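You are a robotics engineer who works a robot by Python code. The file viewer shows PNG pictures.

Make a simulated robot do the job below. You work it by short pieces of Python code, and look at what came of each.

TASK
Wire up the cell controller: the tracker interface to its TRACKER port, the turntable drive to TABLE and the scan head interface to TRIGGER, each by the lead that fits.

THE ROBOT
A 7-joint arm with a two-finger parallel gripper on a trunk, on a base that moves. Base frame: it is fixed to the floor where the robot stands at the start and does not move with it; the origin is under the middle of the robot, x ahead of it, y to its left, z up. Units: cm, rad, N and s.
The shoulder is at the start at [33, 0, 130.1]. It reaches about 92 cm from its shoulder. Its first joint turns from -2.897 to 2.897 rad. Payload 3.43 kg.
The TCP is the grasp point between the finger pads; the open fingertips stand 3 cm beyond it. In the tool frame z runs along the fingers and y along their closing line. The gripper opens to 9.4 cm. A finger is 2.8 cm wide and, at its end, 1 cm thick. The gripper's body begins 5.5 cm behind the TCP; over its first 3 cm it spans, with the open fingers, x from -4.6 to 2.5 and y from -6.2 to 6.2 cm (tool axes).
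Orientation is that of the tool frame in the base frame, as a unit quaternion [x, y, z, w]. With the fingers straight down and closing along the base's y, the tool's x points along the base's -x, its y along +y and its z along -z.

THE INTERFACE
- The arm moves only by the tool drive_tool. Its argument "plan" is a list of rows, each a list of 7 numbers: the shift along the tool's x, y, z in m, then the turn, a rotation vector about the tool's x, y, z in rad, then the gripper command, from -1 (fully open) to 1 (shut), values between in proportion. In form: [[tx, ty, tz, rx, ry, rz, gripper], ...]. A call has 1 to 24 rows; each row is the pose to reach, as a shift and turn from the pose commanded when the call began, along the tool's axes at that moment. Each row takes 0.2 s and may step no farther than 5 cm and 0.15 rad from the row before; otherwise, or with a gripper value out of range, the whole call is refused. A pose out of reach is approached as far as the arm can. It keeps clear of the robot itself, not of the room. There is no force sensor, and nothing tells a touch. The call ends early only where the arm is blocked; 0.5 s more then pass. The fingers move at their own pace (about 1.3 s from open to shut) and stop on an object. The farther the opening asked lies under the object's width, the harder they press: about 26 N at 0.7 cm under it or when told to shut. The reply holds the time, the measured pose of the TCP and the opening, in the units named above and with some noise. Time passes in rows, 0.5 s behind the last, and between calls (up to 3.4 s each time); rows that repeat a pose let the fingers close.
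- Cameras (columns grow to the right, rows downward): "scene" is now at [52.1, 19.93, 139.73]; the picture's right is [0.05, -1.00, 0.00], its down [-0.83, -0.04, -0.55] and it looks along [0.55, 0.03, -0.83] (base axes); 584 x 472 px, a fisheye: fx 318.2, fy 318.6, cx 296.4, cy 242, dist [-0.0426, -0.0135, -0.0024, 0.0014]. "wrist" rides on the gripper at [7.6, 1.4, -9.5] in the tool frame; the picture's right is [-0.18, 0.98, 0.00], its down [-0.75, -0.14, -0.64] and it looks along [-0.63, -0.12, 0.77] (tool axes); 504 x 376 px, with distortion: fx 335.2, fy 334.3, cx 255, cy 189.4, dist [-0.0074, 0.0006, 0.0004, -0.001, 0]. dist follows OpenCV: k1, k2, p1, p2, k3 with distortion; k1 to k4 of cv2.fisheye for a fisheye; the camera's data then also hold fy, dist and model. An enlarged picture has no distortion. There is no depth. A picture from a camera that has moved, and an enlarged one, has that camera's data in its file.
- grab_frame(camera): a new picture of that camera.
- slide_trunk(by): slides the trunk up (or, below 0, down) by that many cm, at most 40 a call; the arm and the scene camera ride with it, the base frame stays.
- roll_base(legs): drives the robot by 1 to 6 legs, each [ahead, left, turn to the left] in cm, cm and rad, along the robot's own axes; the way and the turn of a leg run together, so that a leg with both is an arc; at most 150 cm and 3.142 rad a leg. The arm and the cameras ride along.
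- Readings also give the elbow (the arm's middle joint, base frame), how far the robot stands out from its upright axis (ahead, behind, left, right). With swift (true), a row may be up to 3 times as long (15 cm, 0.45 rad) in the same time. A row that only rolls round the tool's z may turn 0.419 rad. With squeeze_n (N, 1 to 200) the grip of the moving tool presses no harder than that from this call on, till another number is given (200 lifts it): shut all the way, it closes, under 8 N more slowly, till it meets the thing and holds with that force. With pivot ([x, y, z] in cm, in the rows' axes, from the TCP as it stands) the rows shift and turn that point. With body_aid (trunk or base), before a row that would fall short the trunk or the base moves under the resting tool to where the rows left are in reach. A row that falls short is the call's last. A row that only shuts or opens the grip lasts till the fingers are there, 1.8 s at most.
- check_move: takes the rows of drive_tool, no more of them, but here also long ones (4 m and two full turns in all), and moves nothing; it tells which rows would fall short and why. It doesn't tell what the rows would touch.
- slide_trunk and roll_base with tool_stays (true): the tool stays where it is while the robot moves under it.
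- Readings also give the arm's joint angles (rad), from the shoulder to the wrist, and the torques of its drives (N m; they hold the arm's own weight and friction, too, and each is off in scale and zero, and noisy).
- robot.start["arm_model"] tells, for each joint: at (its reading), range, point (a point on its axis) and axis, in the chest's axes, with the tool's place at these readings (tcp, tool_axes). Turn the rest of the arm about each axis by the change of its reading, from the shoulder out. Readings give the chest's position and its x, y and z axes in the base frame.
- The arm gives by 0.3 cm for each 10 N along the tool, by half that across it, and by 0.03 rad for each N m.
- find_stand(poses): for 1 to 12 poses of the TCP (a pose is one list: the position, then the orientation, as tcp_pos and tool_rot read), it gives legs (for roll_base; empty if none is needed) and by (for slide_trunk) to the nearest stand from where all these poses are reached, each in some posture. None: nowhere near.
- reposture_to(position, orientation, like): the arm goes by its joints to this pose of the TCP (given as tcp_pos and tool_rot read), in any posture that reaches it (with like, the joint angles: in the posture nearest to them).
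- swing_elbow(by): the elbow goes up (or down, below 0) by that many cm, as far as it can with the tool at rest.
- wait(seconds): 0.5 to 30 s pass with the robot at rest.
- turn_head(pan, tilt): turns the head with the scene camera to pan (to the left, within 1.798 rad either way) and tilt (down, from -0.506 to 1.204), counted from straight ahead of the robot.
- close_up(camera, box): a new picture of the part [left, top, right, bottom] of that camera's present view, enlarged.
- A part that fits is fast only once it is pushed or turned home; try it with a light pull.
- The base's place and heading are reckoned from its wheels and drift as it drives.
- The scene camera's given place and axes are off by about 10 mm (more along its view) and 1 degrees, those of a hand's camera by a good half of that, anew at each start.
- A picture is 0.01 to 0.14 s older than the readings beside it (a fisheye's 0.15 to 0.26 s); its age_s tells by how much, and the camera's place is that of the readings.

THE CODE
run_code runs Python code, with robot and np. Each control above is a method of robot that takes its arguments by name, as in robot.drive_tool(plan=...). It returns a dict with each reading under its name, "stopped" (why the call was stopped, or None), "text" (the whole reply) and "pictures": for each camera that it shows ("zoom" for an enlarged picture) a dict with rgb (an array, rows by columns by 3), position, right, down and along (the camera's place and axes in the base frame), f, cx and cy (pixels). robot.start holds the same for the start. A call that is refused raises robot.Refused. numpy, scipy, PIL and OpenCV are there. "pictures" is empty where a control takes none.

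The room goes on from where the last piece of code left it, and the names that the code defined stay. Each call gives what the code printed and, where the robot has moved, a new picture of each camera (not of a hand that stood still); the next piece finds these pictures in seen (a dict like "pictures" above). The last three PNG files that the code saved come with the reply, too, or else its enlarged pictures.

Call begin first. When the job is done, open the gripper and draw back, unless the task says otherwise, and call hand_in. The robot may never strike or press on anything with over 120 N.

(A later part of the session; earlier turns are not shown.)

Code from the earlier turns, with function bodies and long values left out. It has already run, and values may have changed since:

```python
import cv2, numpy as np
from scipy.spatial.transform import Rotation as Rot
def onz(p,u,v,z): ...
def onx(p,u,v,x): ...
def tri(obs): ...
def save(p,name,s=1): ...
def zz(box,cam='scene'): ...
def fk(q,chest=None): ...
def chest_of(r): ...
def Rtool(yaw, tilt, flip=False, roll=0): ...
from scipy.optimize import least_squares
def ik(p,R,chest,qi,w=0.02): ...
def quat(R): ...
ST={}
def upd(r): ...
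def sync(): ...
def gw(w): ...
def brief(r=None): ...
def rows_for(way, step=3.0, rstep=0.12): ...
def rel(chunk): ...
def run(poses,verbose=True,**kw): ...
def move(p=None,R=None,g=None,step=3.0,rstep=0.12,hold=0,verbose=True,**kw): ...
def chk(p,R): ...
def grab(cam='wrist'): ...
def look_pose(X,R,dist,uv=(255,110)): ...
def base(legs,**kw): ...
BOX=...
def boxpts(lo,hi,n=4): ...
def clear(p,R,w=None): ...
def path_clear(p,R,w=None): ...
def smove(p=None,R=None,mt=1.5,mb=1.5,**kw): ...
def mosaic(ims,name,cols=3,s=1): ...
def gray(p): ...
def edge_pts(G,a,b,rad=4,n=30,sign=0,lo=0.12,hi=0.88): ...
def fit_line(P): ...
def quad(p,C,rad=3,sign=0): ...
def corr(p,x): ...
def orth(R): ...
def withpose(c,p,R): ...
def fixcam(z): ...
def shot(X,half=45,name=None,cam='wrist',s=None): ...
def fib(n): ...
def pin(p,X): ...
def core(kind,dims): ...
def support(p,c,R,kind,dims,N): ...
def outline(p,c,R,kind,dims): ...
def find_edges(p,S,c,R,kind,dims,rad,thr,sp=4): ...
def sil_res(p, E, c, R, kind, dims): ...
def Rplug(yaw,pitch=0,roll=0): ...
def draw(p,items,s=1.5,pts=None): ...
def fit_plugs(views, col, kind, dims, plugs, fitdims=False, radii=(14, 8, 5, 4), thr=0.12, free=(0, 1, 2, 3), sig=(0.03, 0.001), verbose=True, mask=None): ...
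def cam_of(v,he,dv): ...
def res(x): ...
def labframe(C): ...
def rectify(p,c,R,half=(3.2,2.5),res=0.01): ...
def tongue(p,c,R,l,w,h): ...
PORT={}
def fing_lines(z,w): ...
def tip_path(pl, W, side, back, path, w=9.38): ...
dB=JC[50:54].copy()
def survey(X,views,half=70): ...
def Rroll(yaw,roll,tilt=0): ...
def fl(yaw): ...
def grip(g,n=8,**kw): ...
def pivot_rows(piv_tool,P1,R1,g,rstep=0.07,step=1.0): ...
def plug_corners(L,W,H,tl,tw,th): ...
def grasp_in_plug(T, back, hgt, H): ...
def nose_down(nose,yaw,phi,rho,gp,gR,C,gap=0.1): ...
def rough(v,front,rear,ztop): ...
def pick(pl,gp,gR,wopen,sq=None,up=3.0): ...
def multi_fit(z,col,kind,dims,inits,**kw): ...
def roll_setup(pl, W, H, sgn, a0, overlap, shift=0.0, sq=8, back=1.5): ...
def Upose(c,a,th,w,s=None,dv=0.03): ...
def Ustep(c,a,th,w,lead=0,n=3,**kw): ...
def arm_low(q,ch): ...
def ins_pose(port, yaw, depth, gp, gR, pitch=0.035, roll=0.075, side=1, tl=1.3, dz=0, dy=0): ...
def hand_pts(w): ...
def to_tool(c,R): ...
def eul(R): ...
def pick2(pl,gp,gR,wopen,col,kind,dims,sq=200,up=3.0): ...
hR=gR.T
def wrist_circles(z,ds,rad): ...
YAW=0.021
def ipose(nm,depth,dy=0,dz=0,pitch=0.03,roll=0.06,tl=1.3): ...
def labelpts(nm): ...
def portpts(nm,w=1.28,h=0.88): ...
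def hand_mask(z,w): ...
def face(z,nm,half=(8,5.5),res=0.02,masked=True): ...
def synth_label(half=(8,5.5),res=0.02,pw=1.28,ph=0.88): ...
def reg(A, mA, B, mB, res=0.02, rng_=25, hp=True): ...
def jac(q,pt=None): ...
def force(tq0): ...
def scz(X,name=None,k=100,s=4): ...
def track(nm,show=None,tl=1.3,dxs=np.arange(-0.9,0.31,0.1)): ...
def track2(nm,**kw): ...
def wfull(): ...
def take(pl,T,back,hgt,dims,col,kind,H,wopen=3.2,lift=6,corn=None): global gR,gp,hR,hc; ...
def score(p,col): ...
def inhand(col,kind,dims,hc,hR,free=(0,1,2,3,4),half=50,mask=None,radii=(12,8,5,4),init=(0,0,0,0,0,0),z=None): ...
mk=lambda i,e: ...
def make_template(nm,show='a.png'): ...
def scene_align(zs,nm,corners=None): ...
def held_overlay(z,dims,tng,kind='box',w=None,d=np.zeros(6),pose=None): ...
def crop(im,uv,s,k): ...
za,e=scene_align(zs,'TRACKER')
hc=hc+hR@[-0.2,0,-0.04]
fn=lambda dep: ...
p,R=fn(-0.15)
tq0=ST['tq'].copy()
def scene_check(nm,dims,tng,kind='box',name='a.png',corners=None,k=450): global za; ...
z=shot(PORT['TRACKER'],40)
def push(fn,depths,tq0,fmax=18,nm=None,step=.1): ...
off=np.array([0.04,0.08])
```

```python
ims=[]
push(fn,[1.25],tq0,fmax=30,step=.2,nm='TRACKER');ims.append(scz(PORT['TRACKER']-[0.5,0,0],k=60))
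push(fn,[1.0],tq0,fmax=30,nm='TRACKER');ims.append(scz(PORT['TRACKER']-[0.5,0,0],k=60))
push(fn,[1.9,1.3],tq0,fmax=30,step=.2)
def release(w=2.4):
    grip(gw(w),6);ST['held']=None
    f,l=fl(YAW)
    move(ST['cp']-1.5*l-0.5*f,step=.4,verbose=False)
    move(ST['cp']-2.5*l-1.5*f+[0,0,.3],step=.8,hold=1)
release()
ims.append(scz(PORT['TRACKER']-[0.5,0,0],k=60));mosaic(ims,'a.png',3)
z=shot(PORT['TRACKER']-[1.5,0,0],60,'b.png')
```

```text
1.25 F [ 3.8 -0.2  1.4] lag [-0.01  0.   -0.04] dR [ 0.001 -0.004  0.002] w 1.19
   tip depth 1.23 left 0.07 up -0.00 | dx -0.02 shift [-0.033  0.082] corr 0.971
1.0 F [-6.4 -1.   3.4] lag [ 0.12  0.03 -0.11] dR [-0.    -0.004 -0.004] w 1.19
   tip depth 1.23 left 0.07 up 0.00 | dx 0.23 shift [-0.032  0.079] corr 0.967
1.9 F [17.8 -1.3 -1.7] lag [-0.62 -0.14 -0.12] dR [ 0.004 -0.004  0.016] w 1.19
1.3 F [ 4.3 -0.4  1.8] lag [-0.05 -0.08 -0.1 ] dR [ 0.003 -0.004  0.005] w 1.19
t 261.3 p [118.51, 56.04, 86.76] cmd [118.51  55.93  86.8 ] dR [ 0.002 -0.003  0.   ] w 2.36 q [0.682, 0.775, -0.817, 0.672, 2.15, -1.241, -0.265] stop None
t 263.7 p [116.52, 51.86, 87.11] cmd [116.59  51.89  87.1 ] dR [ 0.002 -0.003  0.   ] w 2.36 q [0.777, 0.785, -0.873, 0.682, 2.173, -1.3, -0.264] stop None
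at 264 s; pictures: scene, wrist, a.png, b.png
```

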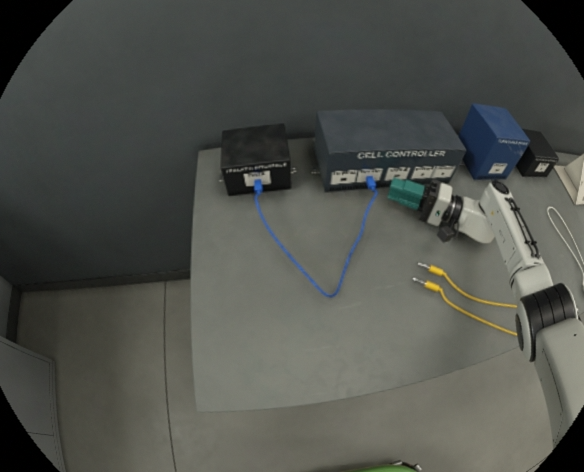

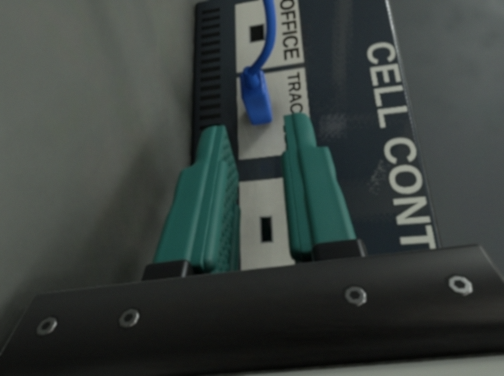

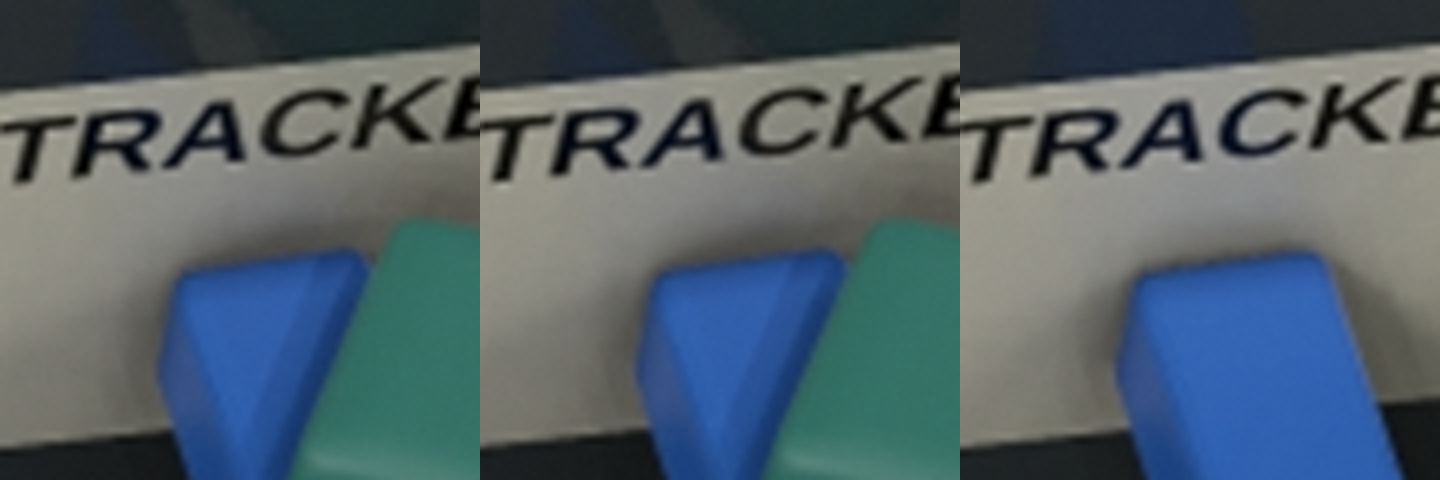

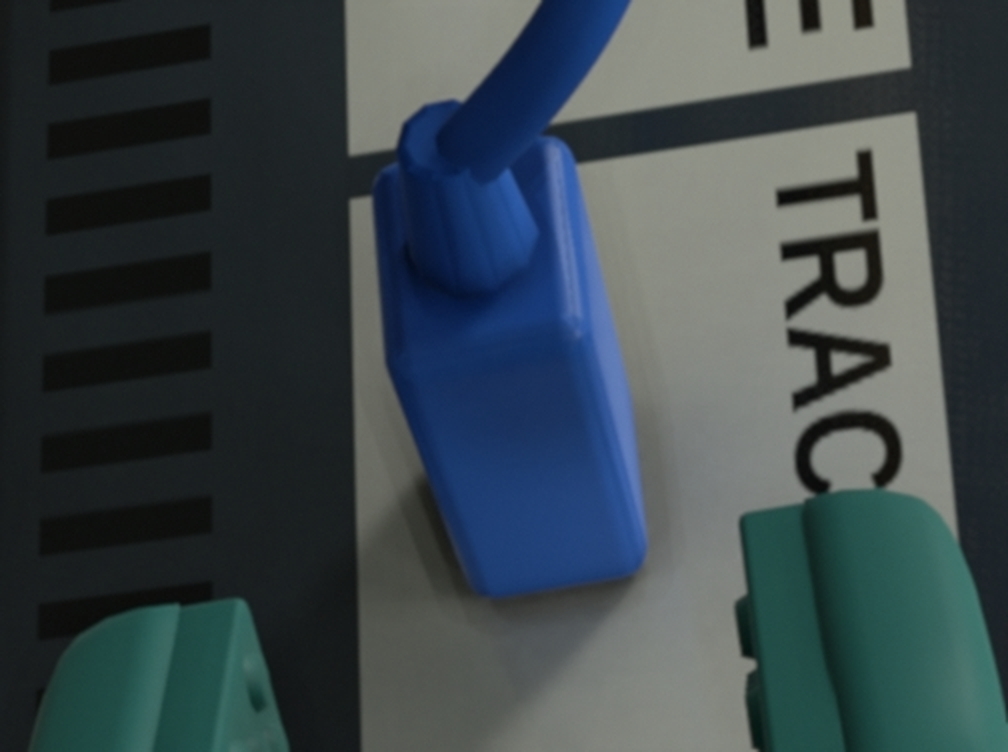

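```python
move(ST['cp']+[-3,0,9],step=1.5,verbose=False)
smove([102,60,104],Rtool(0,0.1),g=-1,rstep=0.1)
r=base([[1,-42,0]])
```

```text
t 269.1 p [101.9, 59.75, 104.1] cmd [102.  60. 104.] dR [-0. -0.  0.] w 9.36 q [1.014, 1.325, -1.63, 2.231, 1.246, -1.635, 1.19] stop None
t: 271.9
tcp_pos: [102.41, 17.0, 103.93]
tool_rot: [0.002, 0.999, 0.0, 0.049]
width: 9.36
joint angles: [1.014, 1.325, -1.632, 2.231, 1.246, -1.635, 1.19]
joint torques: [-0.22, 15.47, 9.04, 2.15, -1.08, 0.02, 0.08]
elbow: [78.95, -9.94, 121.53]
trunk travel left (down, up): [-50.1, 10.9]
robot x, y, heading: [24.19, 19.37, -0.019]
stands out: [82.2, 45.0, 34.7, 35.9]
chest position: [57.36, 18.94, 130.55]
chest axes: [[0.9998, -0.0194, 0.0], [0.0194, 0.9998, 0.0002], [0.0, -0.0002, 1.0]]
head pan, tilt: [-0.101, 1.052]
at 272 s; pictures: scene, wrist
```

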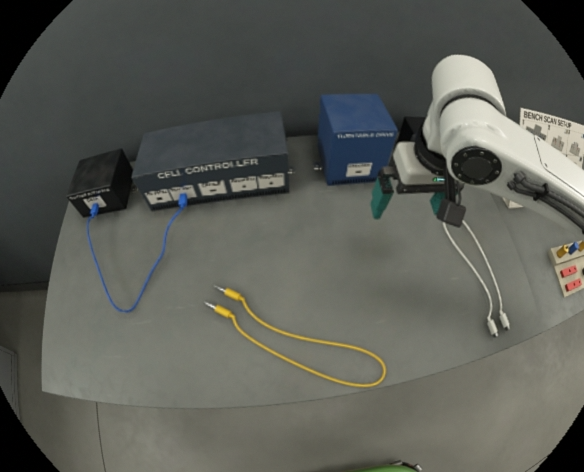

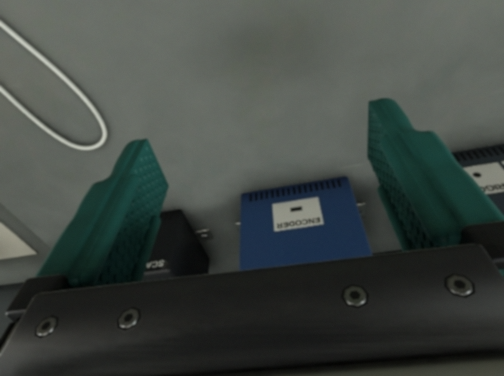

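```python
ST['cR']=Rtool(-0.005,0.1);ST['cp']=np.array([102.45,17.05,103.98])
BOX['ctl']=([121.3,33,80],[138,70,96]);BOX['drv']=([122.5,11,80],[138,27,105]);BOX['scn']=([124,-12.5,80],[138,4.5,94])
def find_label(z,X):
    G=gray(z);u,v=pin(z,X)[0][0]
    th,_=cv2.threshold(G.astype(np.uint8),0,255,cv2.THRESH_OTSU)
    best=None
    for t in np.linspace(th*.8,G.max()*.85,8):
        M=(G>t).astype(np.uint8);cn,_=cv2.findContours(M,cv2.RETR_EXTERNAL,cv2.CHAIN_APPROX_NONE)
        for c in cn:
            A=cv2.contourArea(c)
            if A<4000: continue
            ap=cv2.approxPolyDP(cv2.convexHull(c),6,True)[:,0].astype(float)
            if len(ap)!=4 or ap.min()<2 or ap[:,0].max()>G.shape[1]-3 or ap[:,1].max()>G.shape[0]-3: continue
            d=np.linalg.norm(ap.mean(0)-[u,v])
            if best is None or d<best[0]-5: best=(d,ap)
    if best is None: return None
    ap=best[1];W3=np.array([onx(z,*a,X[0]) for a in ap]);c=W3.mean(0)
    order=[int(np.argmax(sy*(W3[:,1]-c[1])+sz*(W3[:,2]-c[2]))) for sy,sz in ((-1,-1),(1,-1),(1,1),(-1,1))]
    return quad(z,ap[order],rad=4)
LV={}
guess={'TABLE':[122,51.6,87.1],'TRIGGER':[122.3,38.6,87.1],'ENCODER':[123.5,18.8,87.1],'SYNC':[125,-3.9,87.1]}
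for nm,X in guess.items():
    X=np.array(X);LV[nm]=[]
    for yaw,t,d,uv in [(0.0,0.45,22,(255,170)),(0.45,0.4,26,(255,160)),(-0.4,0.4,26,(255,170))]:
        R=Rtool(yaw,t);p=look_pose(X,R,d,uv);smove(p,R,hold=2,mb=2.0,verbose=False);z=shot(X,85);LV[nm].append(z)
ims=[]
for nm in guess:
    for z in LV[nm]:
        z['Q']=find_label(z,np.array(guess[nm]));ims.append(draw(z,[z['Q']] if z['Q'] is not None else [],1))
mosaic(ims,'a.png',3)
```

```text
at 297 s; pictures: scene, wrist, a.png
```

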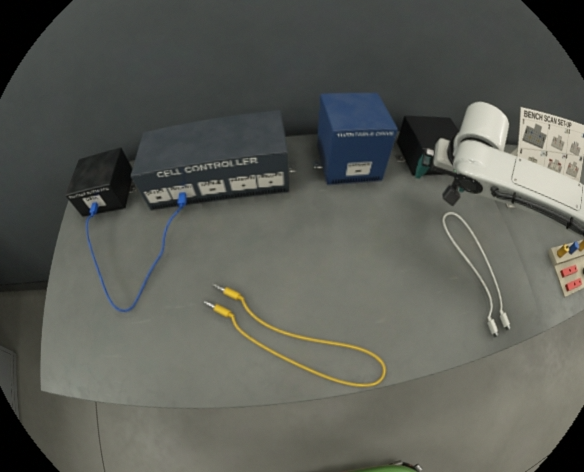

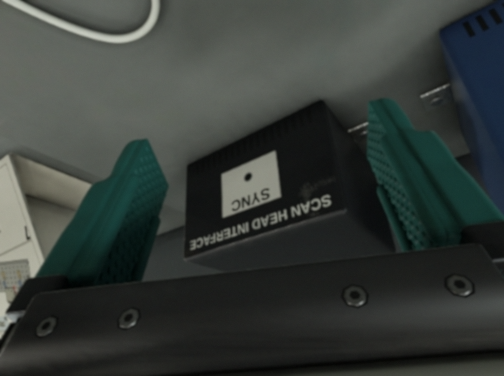

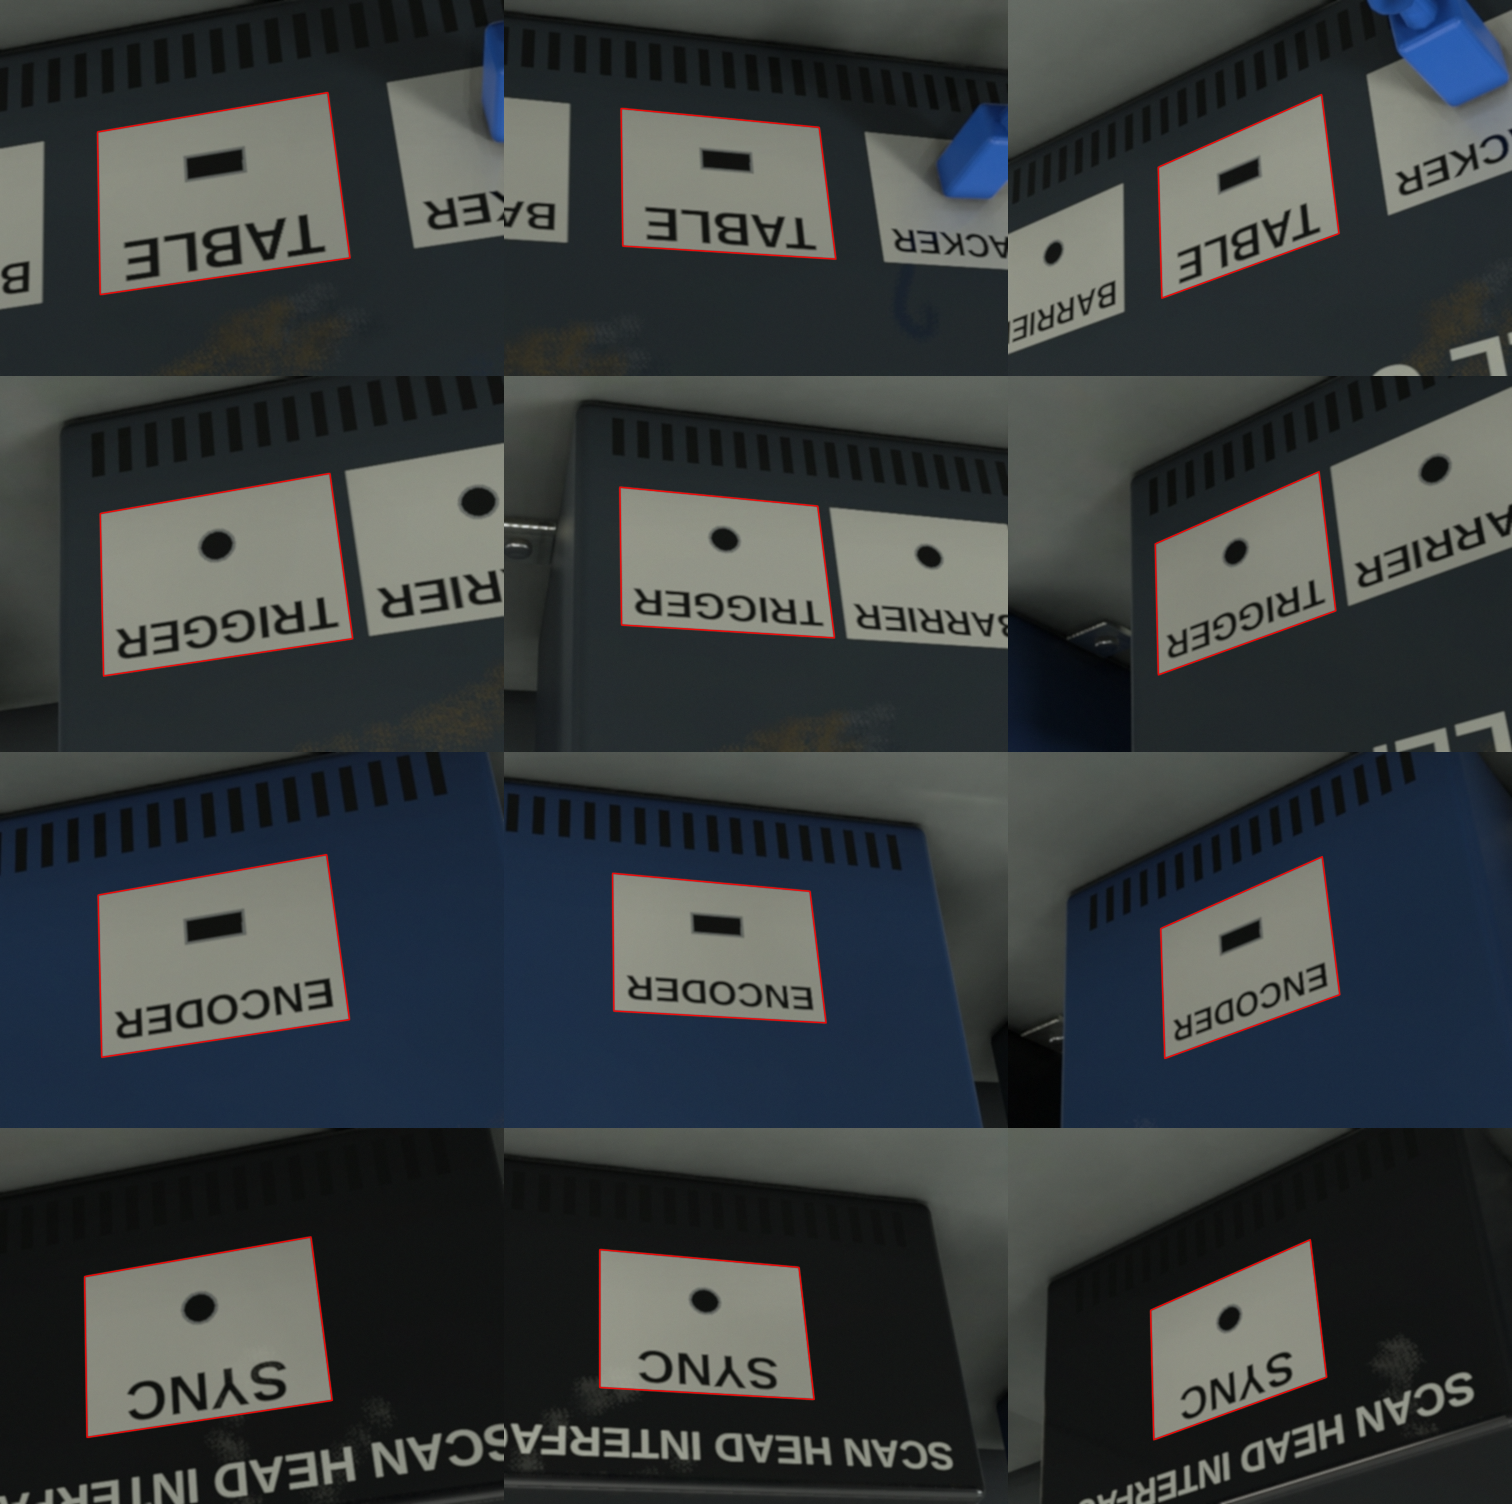

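```python
LC=np.array([[0,-2.815,-2.115],[0,2.815,-2.115],[0,2.815,2.115],[0,-2.815,2.115]])
ims=[];LY={}
for nm in guess:
    vs=LV[nm]
    def res(x):
        L=LC@Rplug(*x[3:6]).T+x[:3];V=x[6:].reshape(-1,3)
        return np.r_[np.concatenate([(pin(corr(z,np.r_[V[i],0,0,0]),L)[0]-z['Q']).ravel()/.3 for i,z in enumerate(vs)]),V.ravel()/.035]
    s=least_squares(res,np.r_[guess[nm],0,0,0,np.zeros(9)]);x=s.x;V=x[6:].reshape(-1,3)
    im,ys,zs=rectify(corr(vs[0],np.r_[V[0],0,0,0]),x[:3],Rplug(*x[3:6]));G=im.mean(2);ims.append(im)
    sub=G[250:390,220:420];m=sub<(np.percentile(sub,3)+0.3*(np.median(sub[:5])-np.percentile(sub,3)));yy,xx_=np.nonzero(m)
    print(nm,x[:6],'rms',np.sqrt((s.fun[:24]**2).mean()).round(2),'V',np.abs(V).max().round(3),'port',round(ys[220]-xx_.mean()*.01,3),round(zs[250]-yy.mean()*.01,3),'size',m.sum(1).max()*.01,m.sum(0).max()*.01)
    PORT[nm]=x[:3]+[0,0,-0.71];LY[nm]=x[3]
mosaic(ims,'a.png',2,.8)
print((PORT['TRIGGER']-PORT['TABLE']))
```

```text
TABLE [122.119  50.824  86.979   0.017   0.     -0.001] rms 0.48 V 0.066 port 0.008 -0.708 size 1.31 0.55
TRIGGER [122.45   37.804  87.038   0.014   0.002  -0.003] rms 0.6 V 0.045 port -0.008 -0.708 size 0.74 0.72
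ENCODER [123.926  17.895  87.118   0.019   0.     -0.005] rms 0.65 V 0.064 port -0.003 -0.712 size 1.31 0.55
SYNC [125.472  -5.181  87.151   0.019   0.003  -0.004] rms 0.52 V 0.022 port 0.0 -0.717 size 0.73 0.72
[  0.331 -13.021   0.059]
at 297 s; pictures: a.png
```

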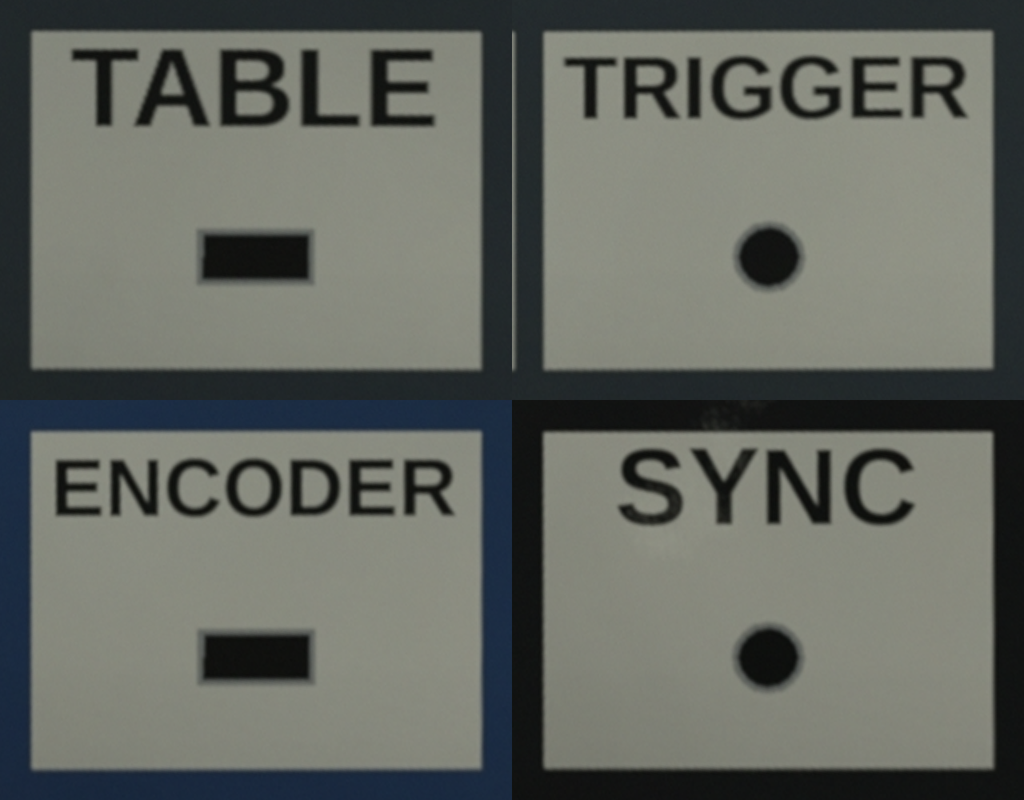

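```python
YAW=0.021
BOX['ctl']=([121.8,33,80],[138,69,96]);BOX['drv']=([123.8,10,80],[138,26,105]);BOX['scn']=([125.3,-13,80],[138,3,94])
TZ=81.95
smove([100,0,97],Rtool(0.3,0.1),verbose=False)
XW=np.array([85.3,-6.6,82.8])
vs=survey(XW,[(0.8,0.0,20,(255,130)),(1.7,0.05,20,(255,130)),(2.5,0.05,20,(255,130)),(3.3,0.05,20,(255,130))],80);brief()
mosaic(vs,'a.png',2,1.5)
```

```text
t 306.1 p [87.92, -6.6, 90.48] cmd [87.96 -6.65 90.49] dR [-0.002  0.002 -0.   ] w 9.36 q [1.428, 1.731, -2.304, 2.192, 1.274, -0.932, -2.519] stop None
at 306 s; pictures: scene, wrist, a.png
```

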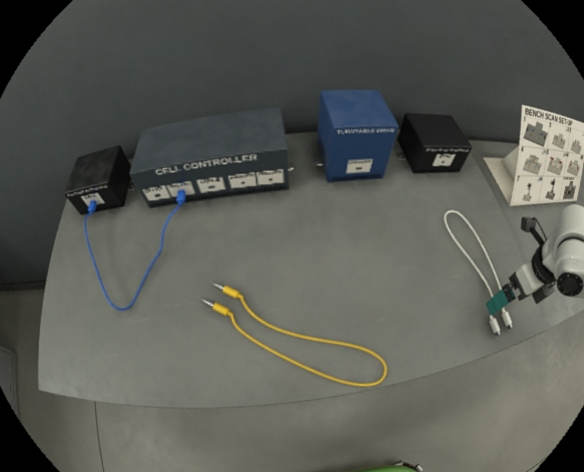

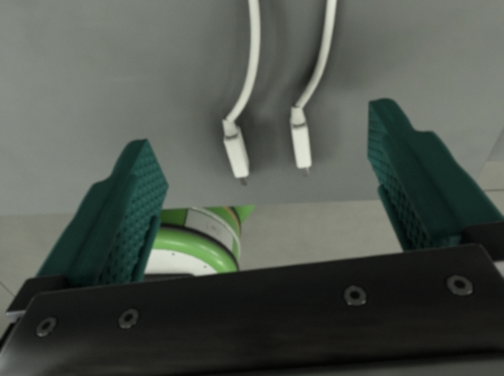

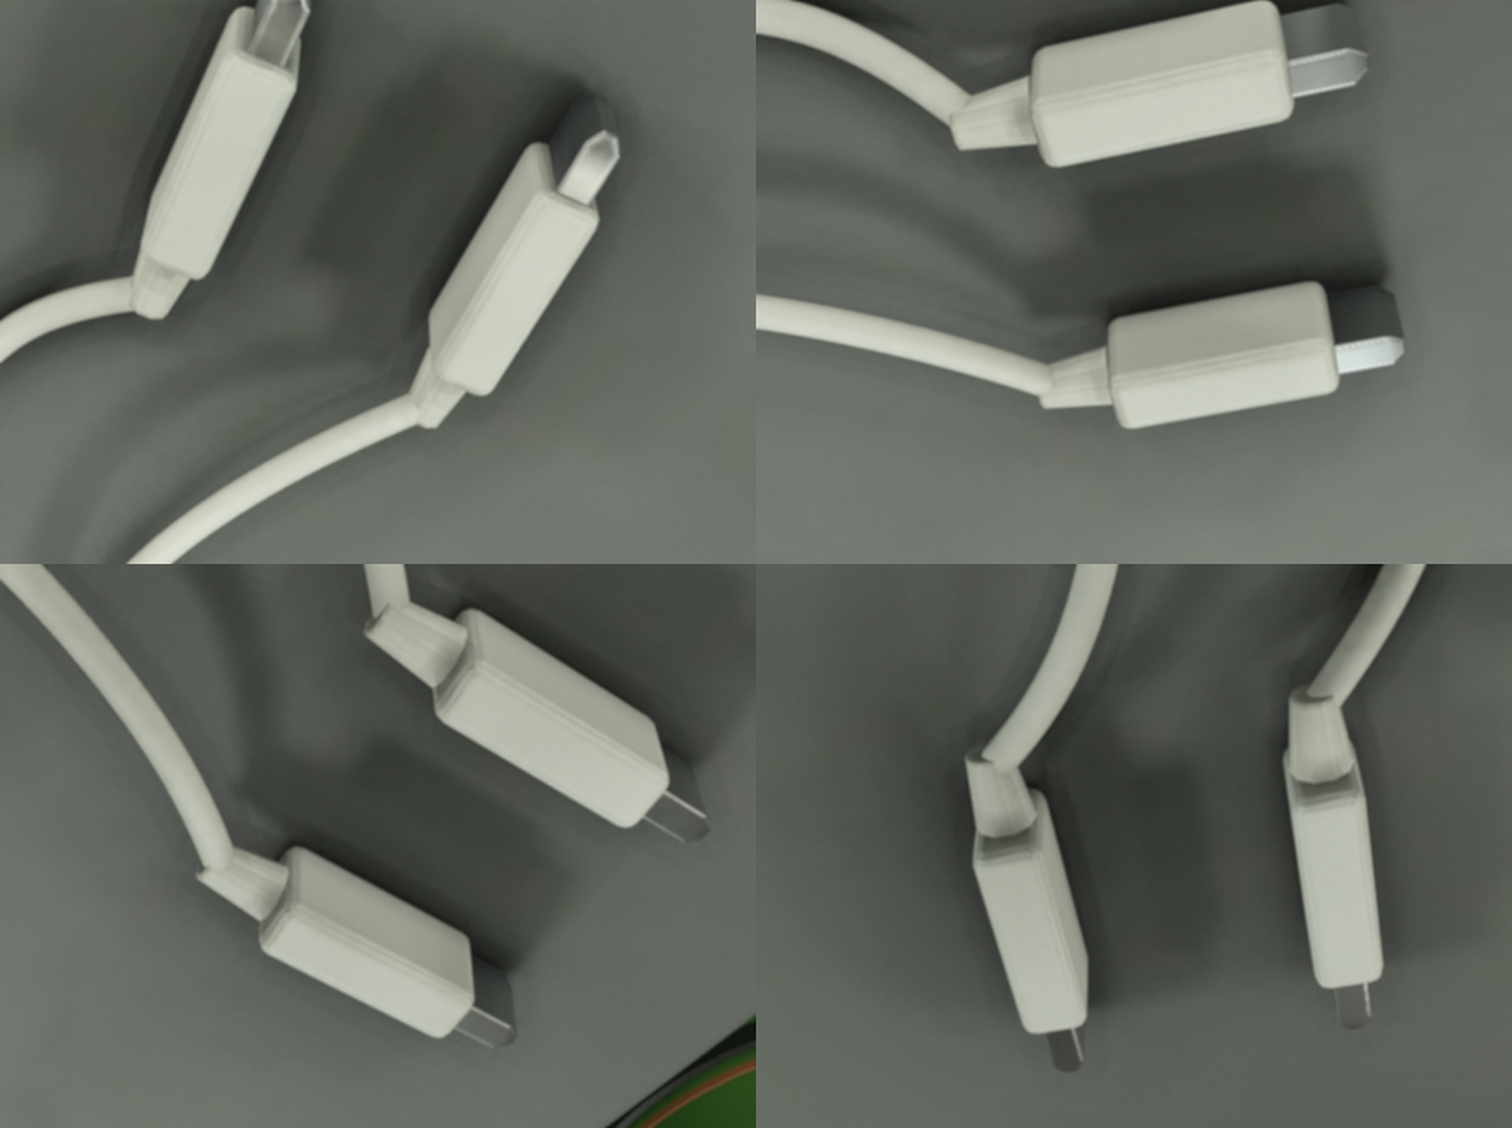

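```python
v=vs[3];a1,y1=rough(v,(1058/1.5-504,1028/1.5-376),(1008/1.5-504,862/1.5-376),TZ+1.55);a2,y2=rough(v,(1349/1.5-504,982/1.5-376),(1327/1.5-504,805/1.5-376),TZ+1.55);print(a1,y1,a2,y2)
PW,dW,csW,ims=fit_plugs(vs,'white','box',[3.0,0.95,1.6,.18],[[a1[0],a1[1],TZ+.8,y1,0,0],[a2[0],a2[1],TZ+.8,y2,0,0]],fitdims=True,radii=(20,14,8,5,4),thr=0.3)
ims=[draw(csW[i],[outline(csW[i],pl[:3],Rplug(pl[3]),'box',dW) for pl in PW]+sum([tongue(csW[i],pl[:3],Rplug(pl[3]),1.0,0.45,1.2) for pl in PW],[])) for i in range(4)]
mosaic(ims,'a.png',2)
```

```text
[82.899 -5.504 83.5  ] -2.9754796724609713 [83.545 -9.387 83.5  ] -2.9843530530447584
plugs [[82.759 -5.504 82.636 -2.982  0.     0.   ]
 [83.393 -9.471 82.628 -2.983  0.     0.   ]] dims [3.    0.919 1.599 0.205] med 0.2 n 753 view shifts [[0.01, -0.02, -0.03], [-0.04, 0.01, -0.0], [0.01, 0.04, 0.04], [0.04, -0.04, -0.01]]
at 306 s; pictures: a.png
```

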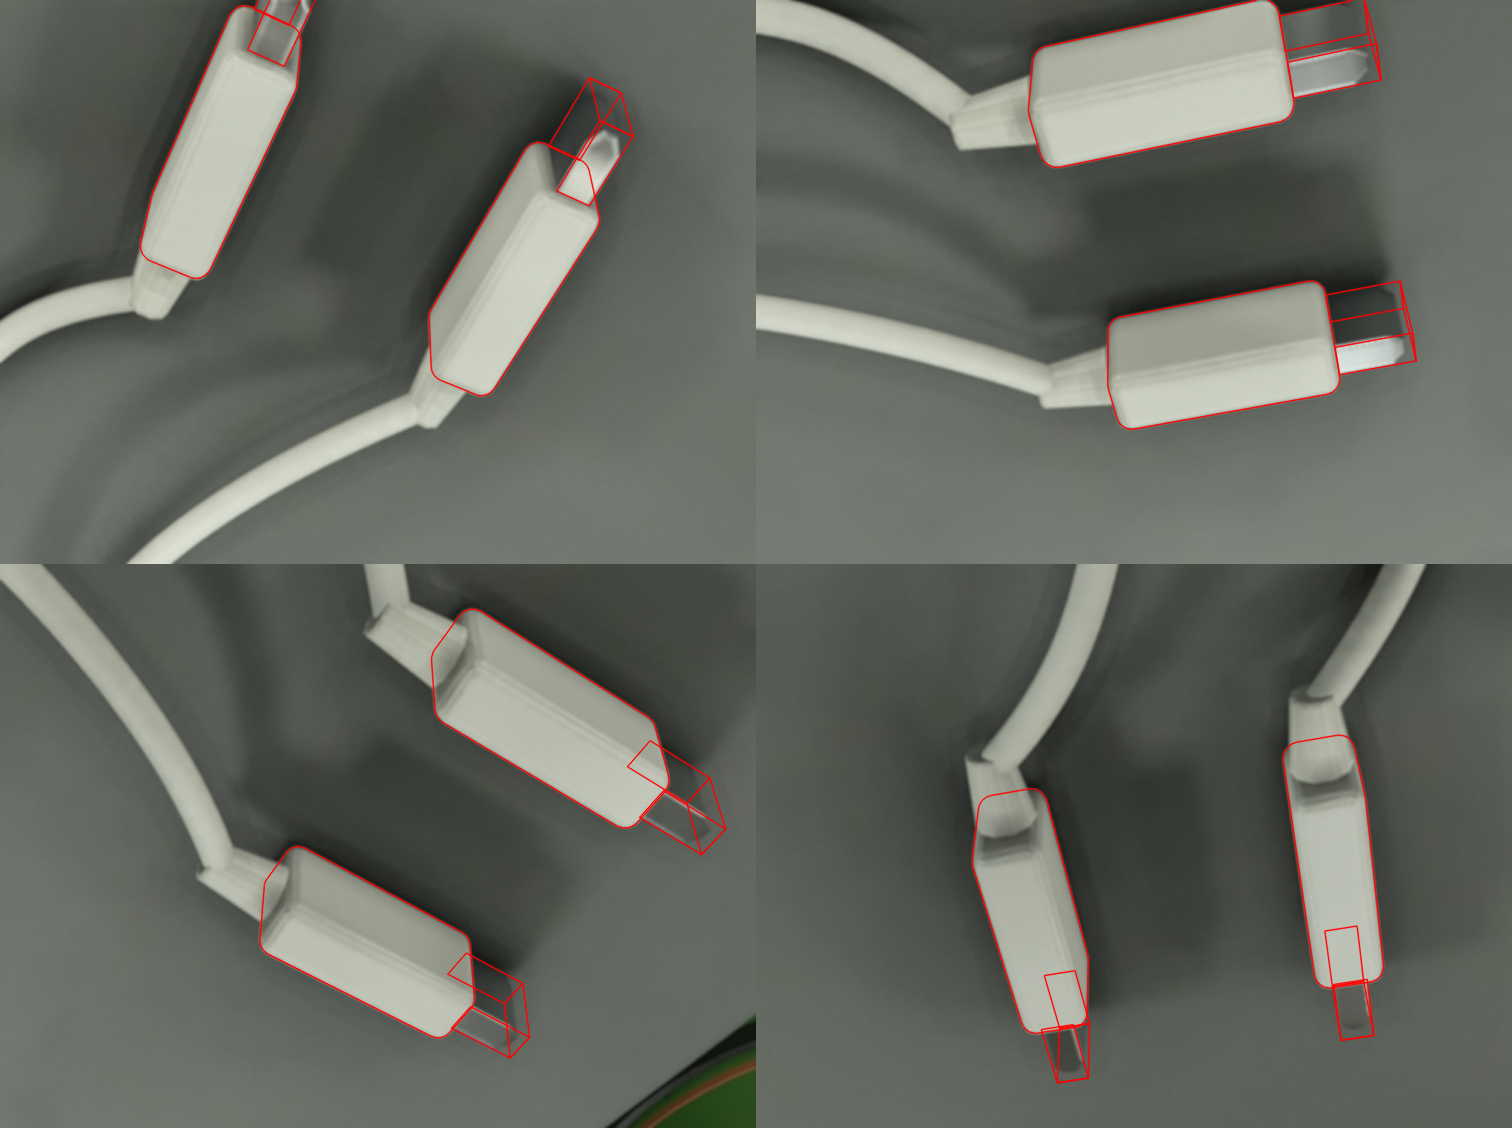

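```python
TZ=81.83
gp,gR=grasp_in_plug(0.55,2.9,0.22,1.6)
pl=PW[0].copy();pl[3]+=2*np.pi
Rp=Rplug(pl[3]);pp=pl[:3]+Rp@gp;print(clear(pp,Rp@gR,3),ik(pp,Rp@gR,chest_of(ST['r']),ST['q']));chk(pp,Rp@gR)
z0,P0,im0=pick2(pl,gp,gR,2.9,'white','box',dW);save(im0,'a.png')
print(to_tool(P0[:3],Rplug(P0[3]))[0],-gR.T@gp)
```

```text
{'fing': (0.23, 33.21), 'body': (6.9, 29.28), 'wrist': (11.23, 19.37), 'cam': (5.68, 22.87)} (array([ 1.138,  1.588, -2.351,  1.908,  1.632, -1.295, -2.622]), np.float64(1.7863371952964327e-05))
every row is in reach
t 310.6 p [86.02, -5.13, 85.24] cmd [85.99 -4.98 85.35] dR [-0.001 -0.001  0.005] w 2.88 q [1.208, 1.522, -2.265, 1.918, 1.567, -1.408, -2.618] stop None
[ 0.18 18.68  6.98  1.04 -0.5  -0.46  0.07]
plugs [[82.524 -5.446 82.629  3.297  0.     0.   ]] dims [3.    0.919 1.599 0.205] med 0.28 n 137 view shifts [[0.0, 0.0, 0.0]]
[-1.562 -0.095  4.143] [-1.375  0.     4.021]
at 311 s; pictures: scene, wrist, a.png
```

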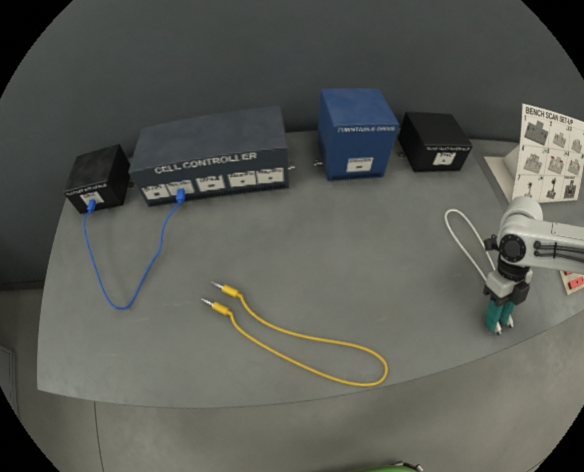

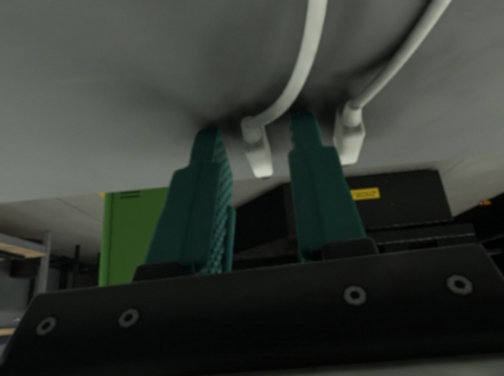

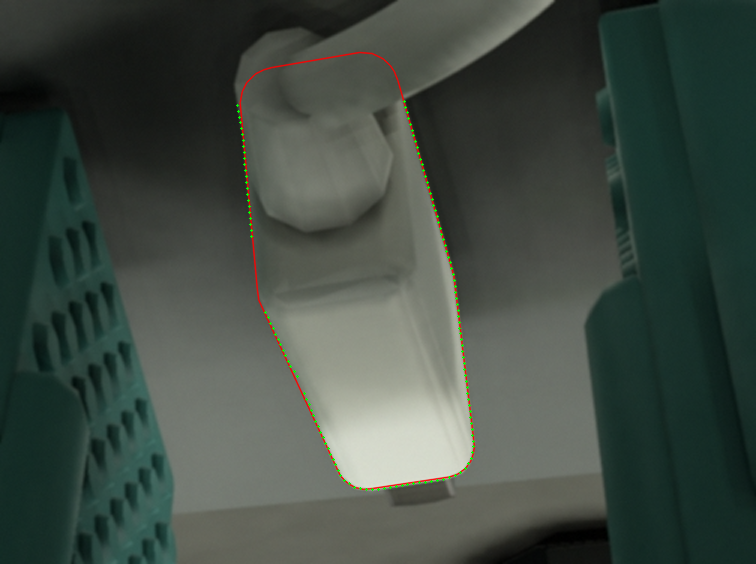

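```python
hc=(to_tool(P0[:3],Rplug(P0[3]))[0]+(-gR.T@gp)+gR.T@np.array([0,0,0.08]))/2;hc[1]=0;hR=gR.T
grip(1,8,squeeze_n=200);print(ST['tq'])
move(ST['cp']+[0,0,7],step=1)
z1=shot(ST['cp']+ST['cR']@(hc-1.3*hR[:,0]),50);z1h=dict(z1);z1h['cp']=-hR.T@hc;z1h['cR']=hR.T;fixcam(z1h)
save(draw(z1h,[outline(z1h,np.zeros(3),np.eye(3),'box',dW)]+tongue(z1h,np.zeros(3),np.eye(3),0.9,0.45,1.2)),'a.png')
smove([88,5,93],Rtool(2.4,0.55),step=1.2,rstep=0.07)
smove([96,20,94],Rtool(1.4,0.55),step=1.2,rstep=0.07)
```

```text
t 313.0 p [85.94, -5.08, 85.32] cmd [85.99 -4.98 85.35] dR [-0.001 -0.001  0.005] w 0.8 q [1.21, 1.522, -2.267, 1.92, 1.566, -1.408, -2.618] stop None
[-0.1  18.18  6.95  0.75 -0.45 -0.5   0.03]
t 314.8 p [86.04, -5.02, 92.33] cmd [85.99 -4.98 92.35] dR [-0.001 -0.001  0.005] w 0.8 q [1.26, 1.642, -2.157, 2.04, 1.667, -1.482, -2.606] stop None
t 317.8 p [87.83, 4.9, 93.09] cmd [88.  5. 93.] dR [0.003 0.003 0.003] w 0.8 q [1.309, 1.56, -2.051, 2.059, 1.909, -1.243, -1.834] stop None
t 321.3 p [96.01, 19.98, 94.01] cmd [96. 20. 94.] dR [-0.003  0.    -0.001] w 0.8 q [1.203, 1.478, -2.096, 2.281, 1.335, -0.719, -0.358] stop None
at 321 s; pictures: scene, wrist, a.png
```

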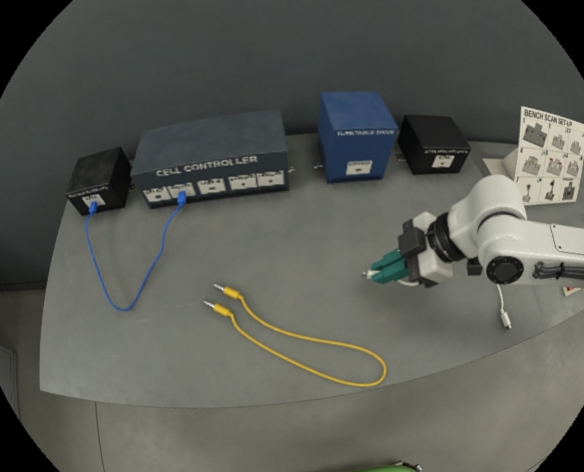

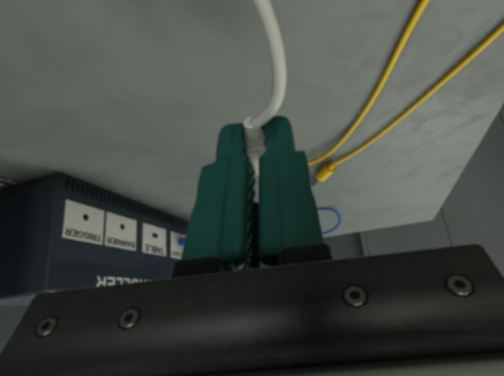

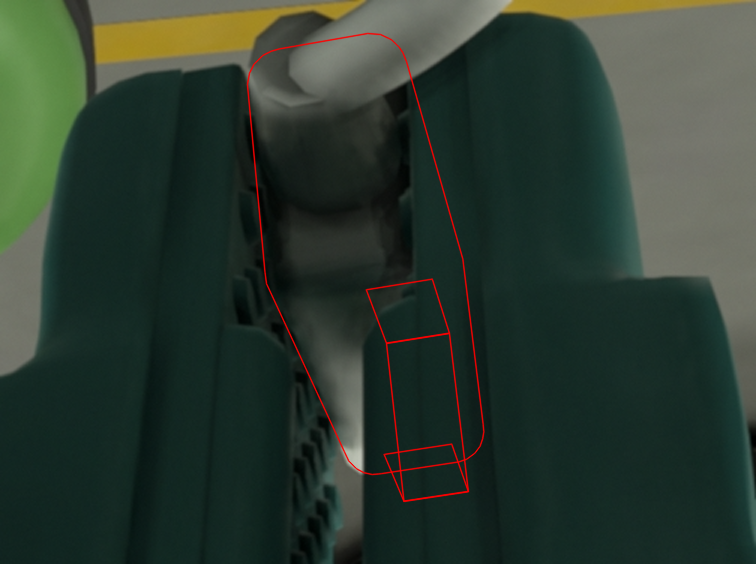

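```python
gp,gR=-hR.T@hc,hR.T
ST['held']=plug_corners(3.0+1.0,1.0,1.7,1.0,0.55,1.3)@hR.T+hc
smove([100,40,94],Rtool(1.3,0.55),step=1.0,rstep=0.07)
smove([104,55,94],Rtool(1.0,0.55),step=1.0,rstep=0.07)
```

```text
t 325.8 p [99.87, 39.9, 94.05] cmd [100.  40.  94.] dR [ 0.003 -0.005 -0.002] w 0.8 q [0.744, 1.236, -1.963, 2.159, 0.941, -0.911, 0.244] stop None
t 329.7 p [103.92, 54.9, 94.06] cmd [104.  55.  94.] dR [ 0.003  0.001 -0.005] w 0.8 q [0.291, 1.087, -1.752, 1.852, 0.723, -1.098, 0.681] stop None
at 330 s; pictures: scene, wrist
```

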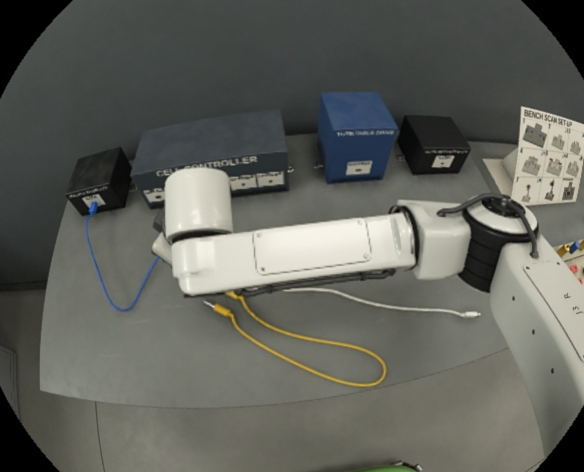

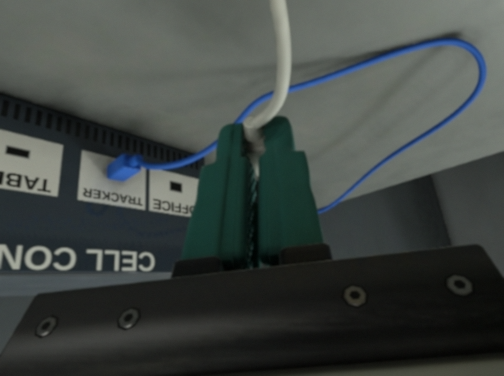

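```python
smove([101,65,92],Rtool(1.1,0.55),step=1.0,rstep=0.07)
smove([106,58,92],Rtool(0.2,0.55),step=1.0,rstep=0.07)
TZ=81.79
def ipose(nm,depth,dy=0,dz=0,pitch=0.03,roll=0.06,tl=0.9): return ins_pose(PORT[nm],YAW,depth,gp,gR,pitch=pitch,roll=roll-0.003,dz=dz,dy=dy,tl=tl)
p,R=ipose('TABLE',-4.5,dy=-1,dz=6);chk(p,R)
smove(p,R,step=1.0,rstep=0.07);print(arm_low(ST['q'],chest_of(ST['r'])))
zs=shot(ST['cp']-[6,6,5],70,'b.png','scene')
```

```text
t 332.3 p [100.91, 64.77, 92.16] cmd [101.  65.  92.] dR [ 0.    -0.004 -0.   ] w 0.8 q [0.014, 1.082, -1.712, 1.648, 0.731, -1.031, 0.679] stop None
t 335.4 p [106.02, 57.93, 91.92] cmd [106.  58.  92.] dR [0.005 0.001 0.003] w 0.8 q [-0.007, 0.949, -1.587, 1.599, 0.408, -1.471, 1.415] stop None
every row is in reach
t 340.1 p [113.24, 46.84, 92.49] cmd [113.42  46.97  92.55] dR [0.003 0.004 0.001] w 0.8 q [0.658, 0.827, -1.817, 1.597, 1.199, 0.108, 1.183] stop None
{'wc': array([103.1,  29.1,  94. ]), 'fe': array([98. , 32.3, 96.4]), 'elbow': array([ 80.6,   5.3, 104.3])}
at 340 s; pictures: scene, wrist, b.png
```

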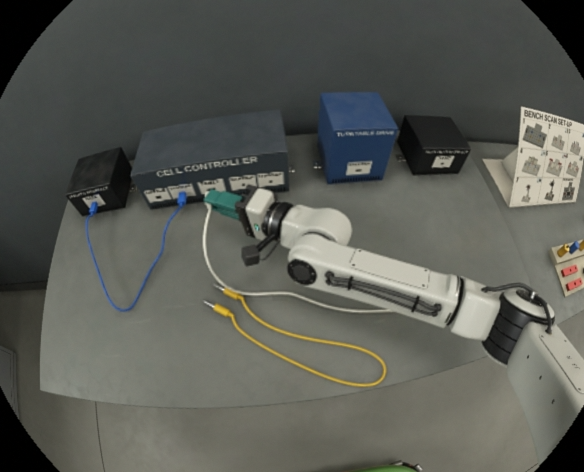

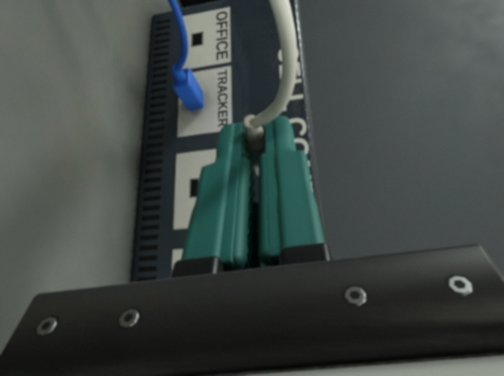

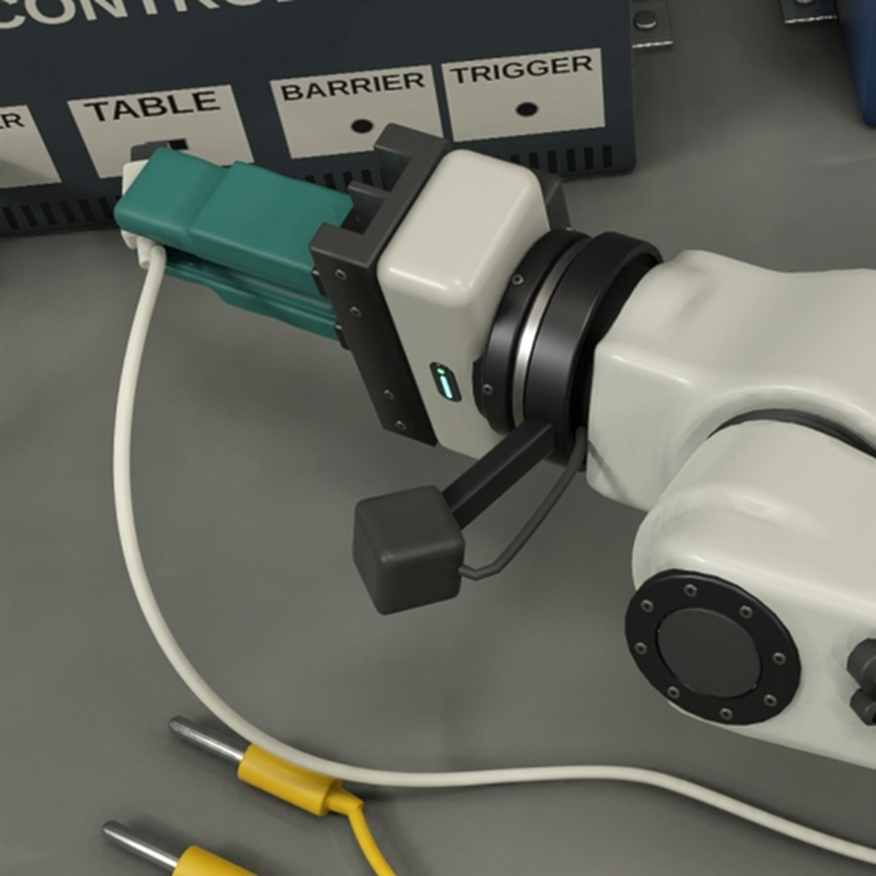

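```python
for dep,dy in ((-2.5,-4),(1.6,0)):
  p,R=ipose('TABLE',dep,dy=dy)
  for q3 in (-2.0,-1.6,-1.2,-0.8,-0.4,0.0):
    def f_(q):
        pp,RR,_=fk(q,chest_of(ST['r']));return np.r_[pp-p,30*Rot.from_matrix(RR@R.T).as_rotvec(),5*(q[2]-q3)]
    s=least_squares(f_,np.array([0.4,0.55,q3,1.2,1.9,-0.5,0.1]));print(dep,s.x,arm_low(s.x,chest_of(ST['r'])))
```

```text
-2.5 [ 0.542  0.9   -2.     1.293  0.964  0.441  1.555] {'wc': array([105.2,  26.3,  87.9]), 'fe': array([99.6, 29.6, 87.9]), 'elbow': array([ 83.1,   7.1, 105.8])}
-2.5 [ 0.535  0.849 -1.6    1.113  3.057 -0.436 -0.65 ] {'wc': array([105.2,  26.3,  87.9]), 'fe': array([108.7,  24.7,  93. ]), 'elbow': array([ 83.1,   7.8, 105.5])}
-2.5 [ 0.554  0.538 -1.2    1.314  2.006 -0.491  0.033] {'wc': array([105.2,  26.3,  87.9]), 'fe': array([105.2,  26.8,  94.3]), 'elbow': array([76.3, 11.2, 98.9])}
-2.5 [ 0.364  0.384 -0.8    1.335  1.69  -0.661  0.139] {'wc': array([105.2,  26.3,  87.9]), 'fe': array([104.6,  27.2,  94.2]), 'elbow': array([73.7, 15.6, 96.6])}
-2.5 [ 0.101  0.32  -0.4    1.336  1.54  -0.783  0.148] {'wc': array([105.2,  26.3,  87.9]), 'fe': array([104.5,  27.2,  94.2]), 'elbow': array([72.5, 18.8, 95.9])}
-2.5 [-0.187  0.304 -0.     1.334  1.432 -0.884  0.136] {'wc': array([105.2,  26.3,  87.9]), 'fe': array([104.6,  27.1,  94.3]), 'elbow': array([72. , 21.6, 95.8])}
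1.6 [ 0.286  0.97  -2.     1.05   1.107  0.554  1.616] {'wc': array([109.2,  30.4,  87.9]), 'fe': array([103.6,  33.7,  87.5]), 'elbow': array([ 86.9,  13.5, 107.8])}
1.6 [ 0.242  0.95  -1.6    0.745  3.378 -0.582 -0.794] {'wc': array([109.2,  30.4,  87.9]), 'fe': array([113.3,  28.4,  92.4]), 'elbow': array([ 87.6,  15. , 108.4])}
1.6 [ 0.292  0.755 -1.2    0.949  2.581 -0.485 -0.368] {'wc': array([109.2,  30.4,  87.9]), 'fe': array([111.4,  29.6,  93.9]), 'elbow': array([ 83.7,  14.4, 104. ])}
1.6 [ 0.188  0.578 -0.8    1.057  1.982 -0.571 -0.054] {'wc': array([109.2,  30.4,  87.9]), 'fe': array([109.7,  30.6,  94.3]), 'elbow': array([ 80. ,  17.2, 100.4])}
1.6 [-0.012  0.494 -0.4    1.078  1.694 -0.699  0.023] {'wc': array([109.2,  30.4,  87.9]), 'fe': array([109.2,  30.9,  94.3]), 'elbow': array([78.2, 20.5, 99. ])}
1.6 [-0.242  0.472  0.     1.079  1.501 -0.82   0.029] {'wc': array([109.2,  30.4,  87.9]), 'fe': array([109.2,  30.9,  94.3]), 'elbow': array([77.2, 23.6, 98.7])}
at 340 s; pictures: none, as the robot has not moved
```

```python
p1,R1=ipose('TABLE',-4.5,dy=-1,dz=6,roll=0.7);smove(p1,R1,step=1,rstep=.07)
r=upd(robot.swing_elbow(by=-9));brief();print(arm_low(ST['q'],chest_of(ST['r'])))
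```

```text
t 342.5 p [113.47, 47.48, 94.17] cmd [113.45  47.59  94.11] dR [ 0.001 -0.    -0.003] w 0.8 q [0.532, 0.668, -1.459, 1.744, 0.555, -0.808, 1.335] stop None
t 344.0 p [113.52, 47.48, 94.16] cmd [113.45  47.59  94.11] dR [ 0.001 -0.    -0.003] w 0.8 q [0.206, 0.401, -0.859, 1.735, 0.525, -1.03, 0.969] stop None
{'wc': array([103.4,  33.8, 105.6]), 'fe': array([ 98.8,  38.2, 106.8]), 'elbow': array([74.4, 18.1, 96.8])}
at 344 s; pictures: scene, wrist
```

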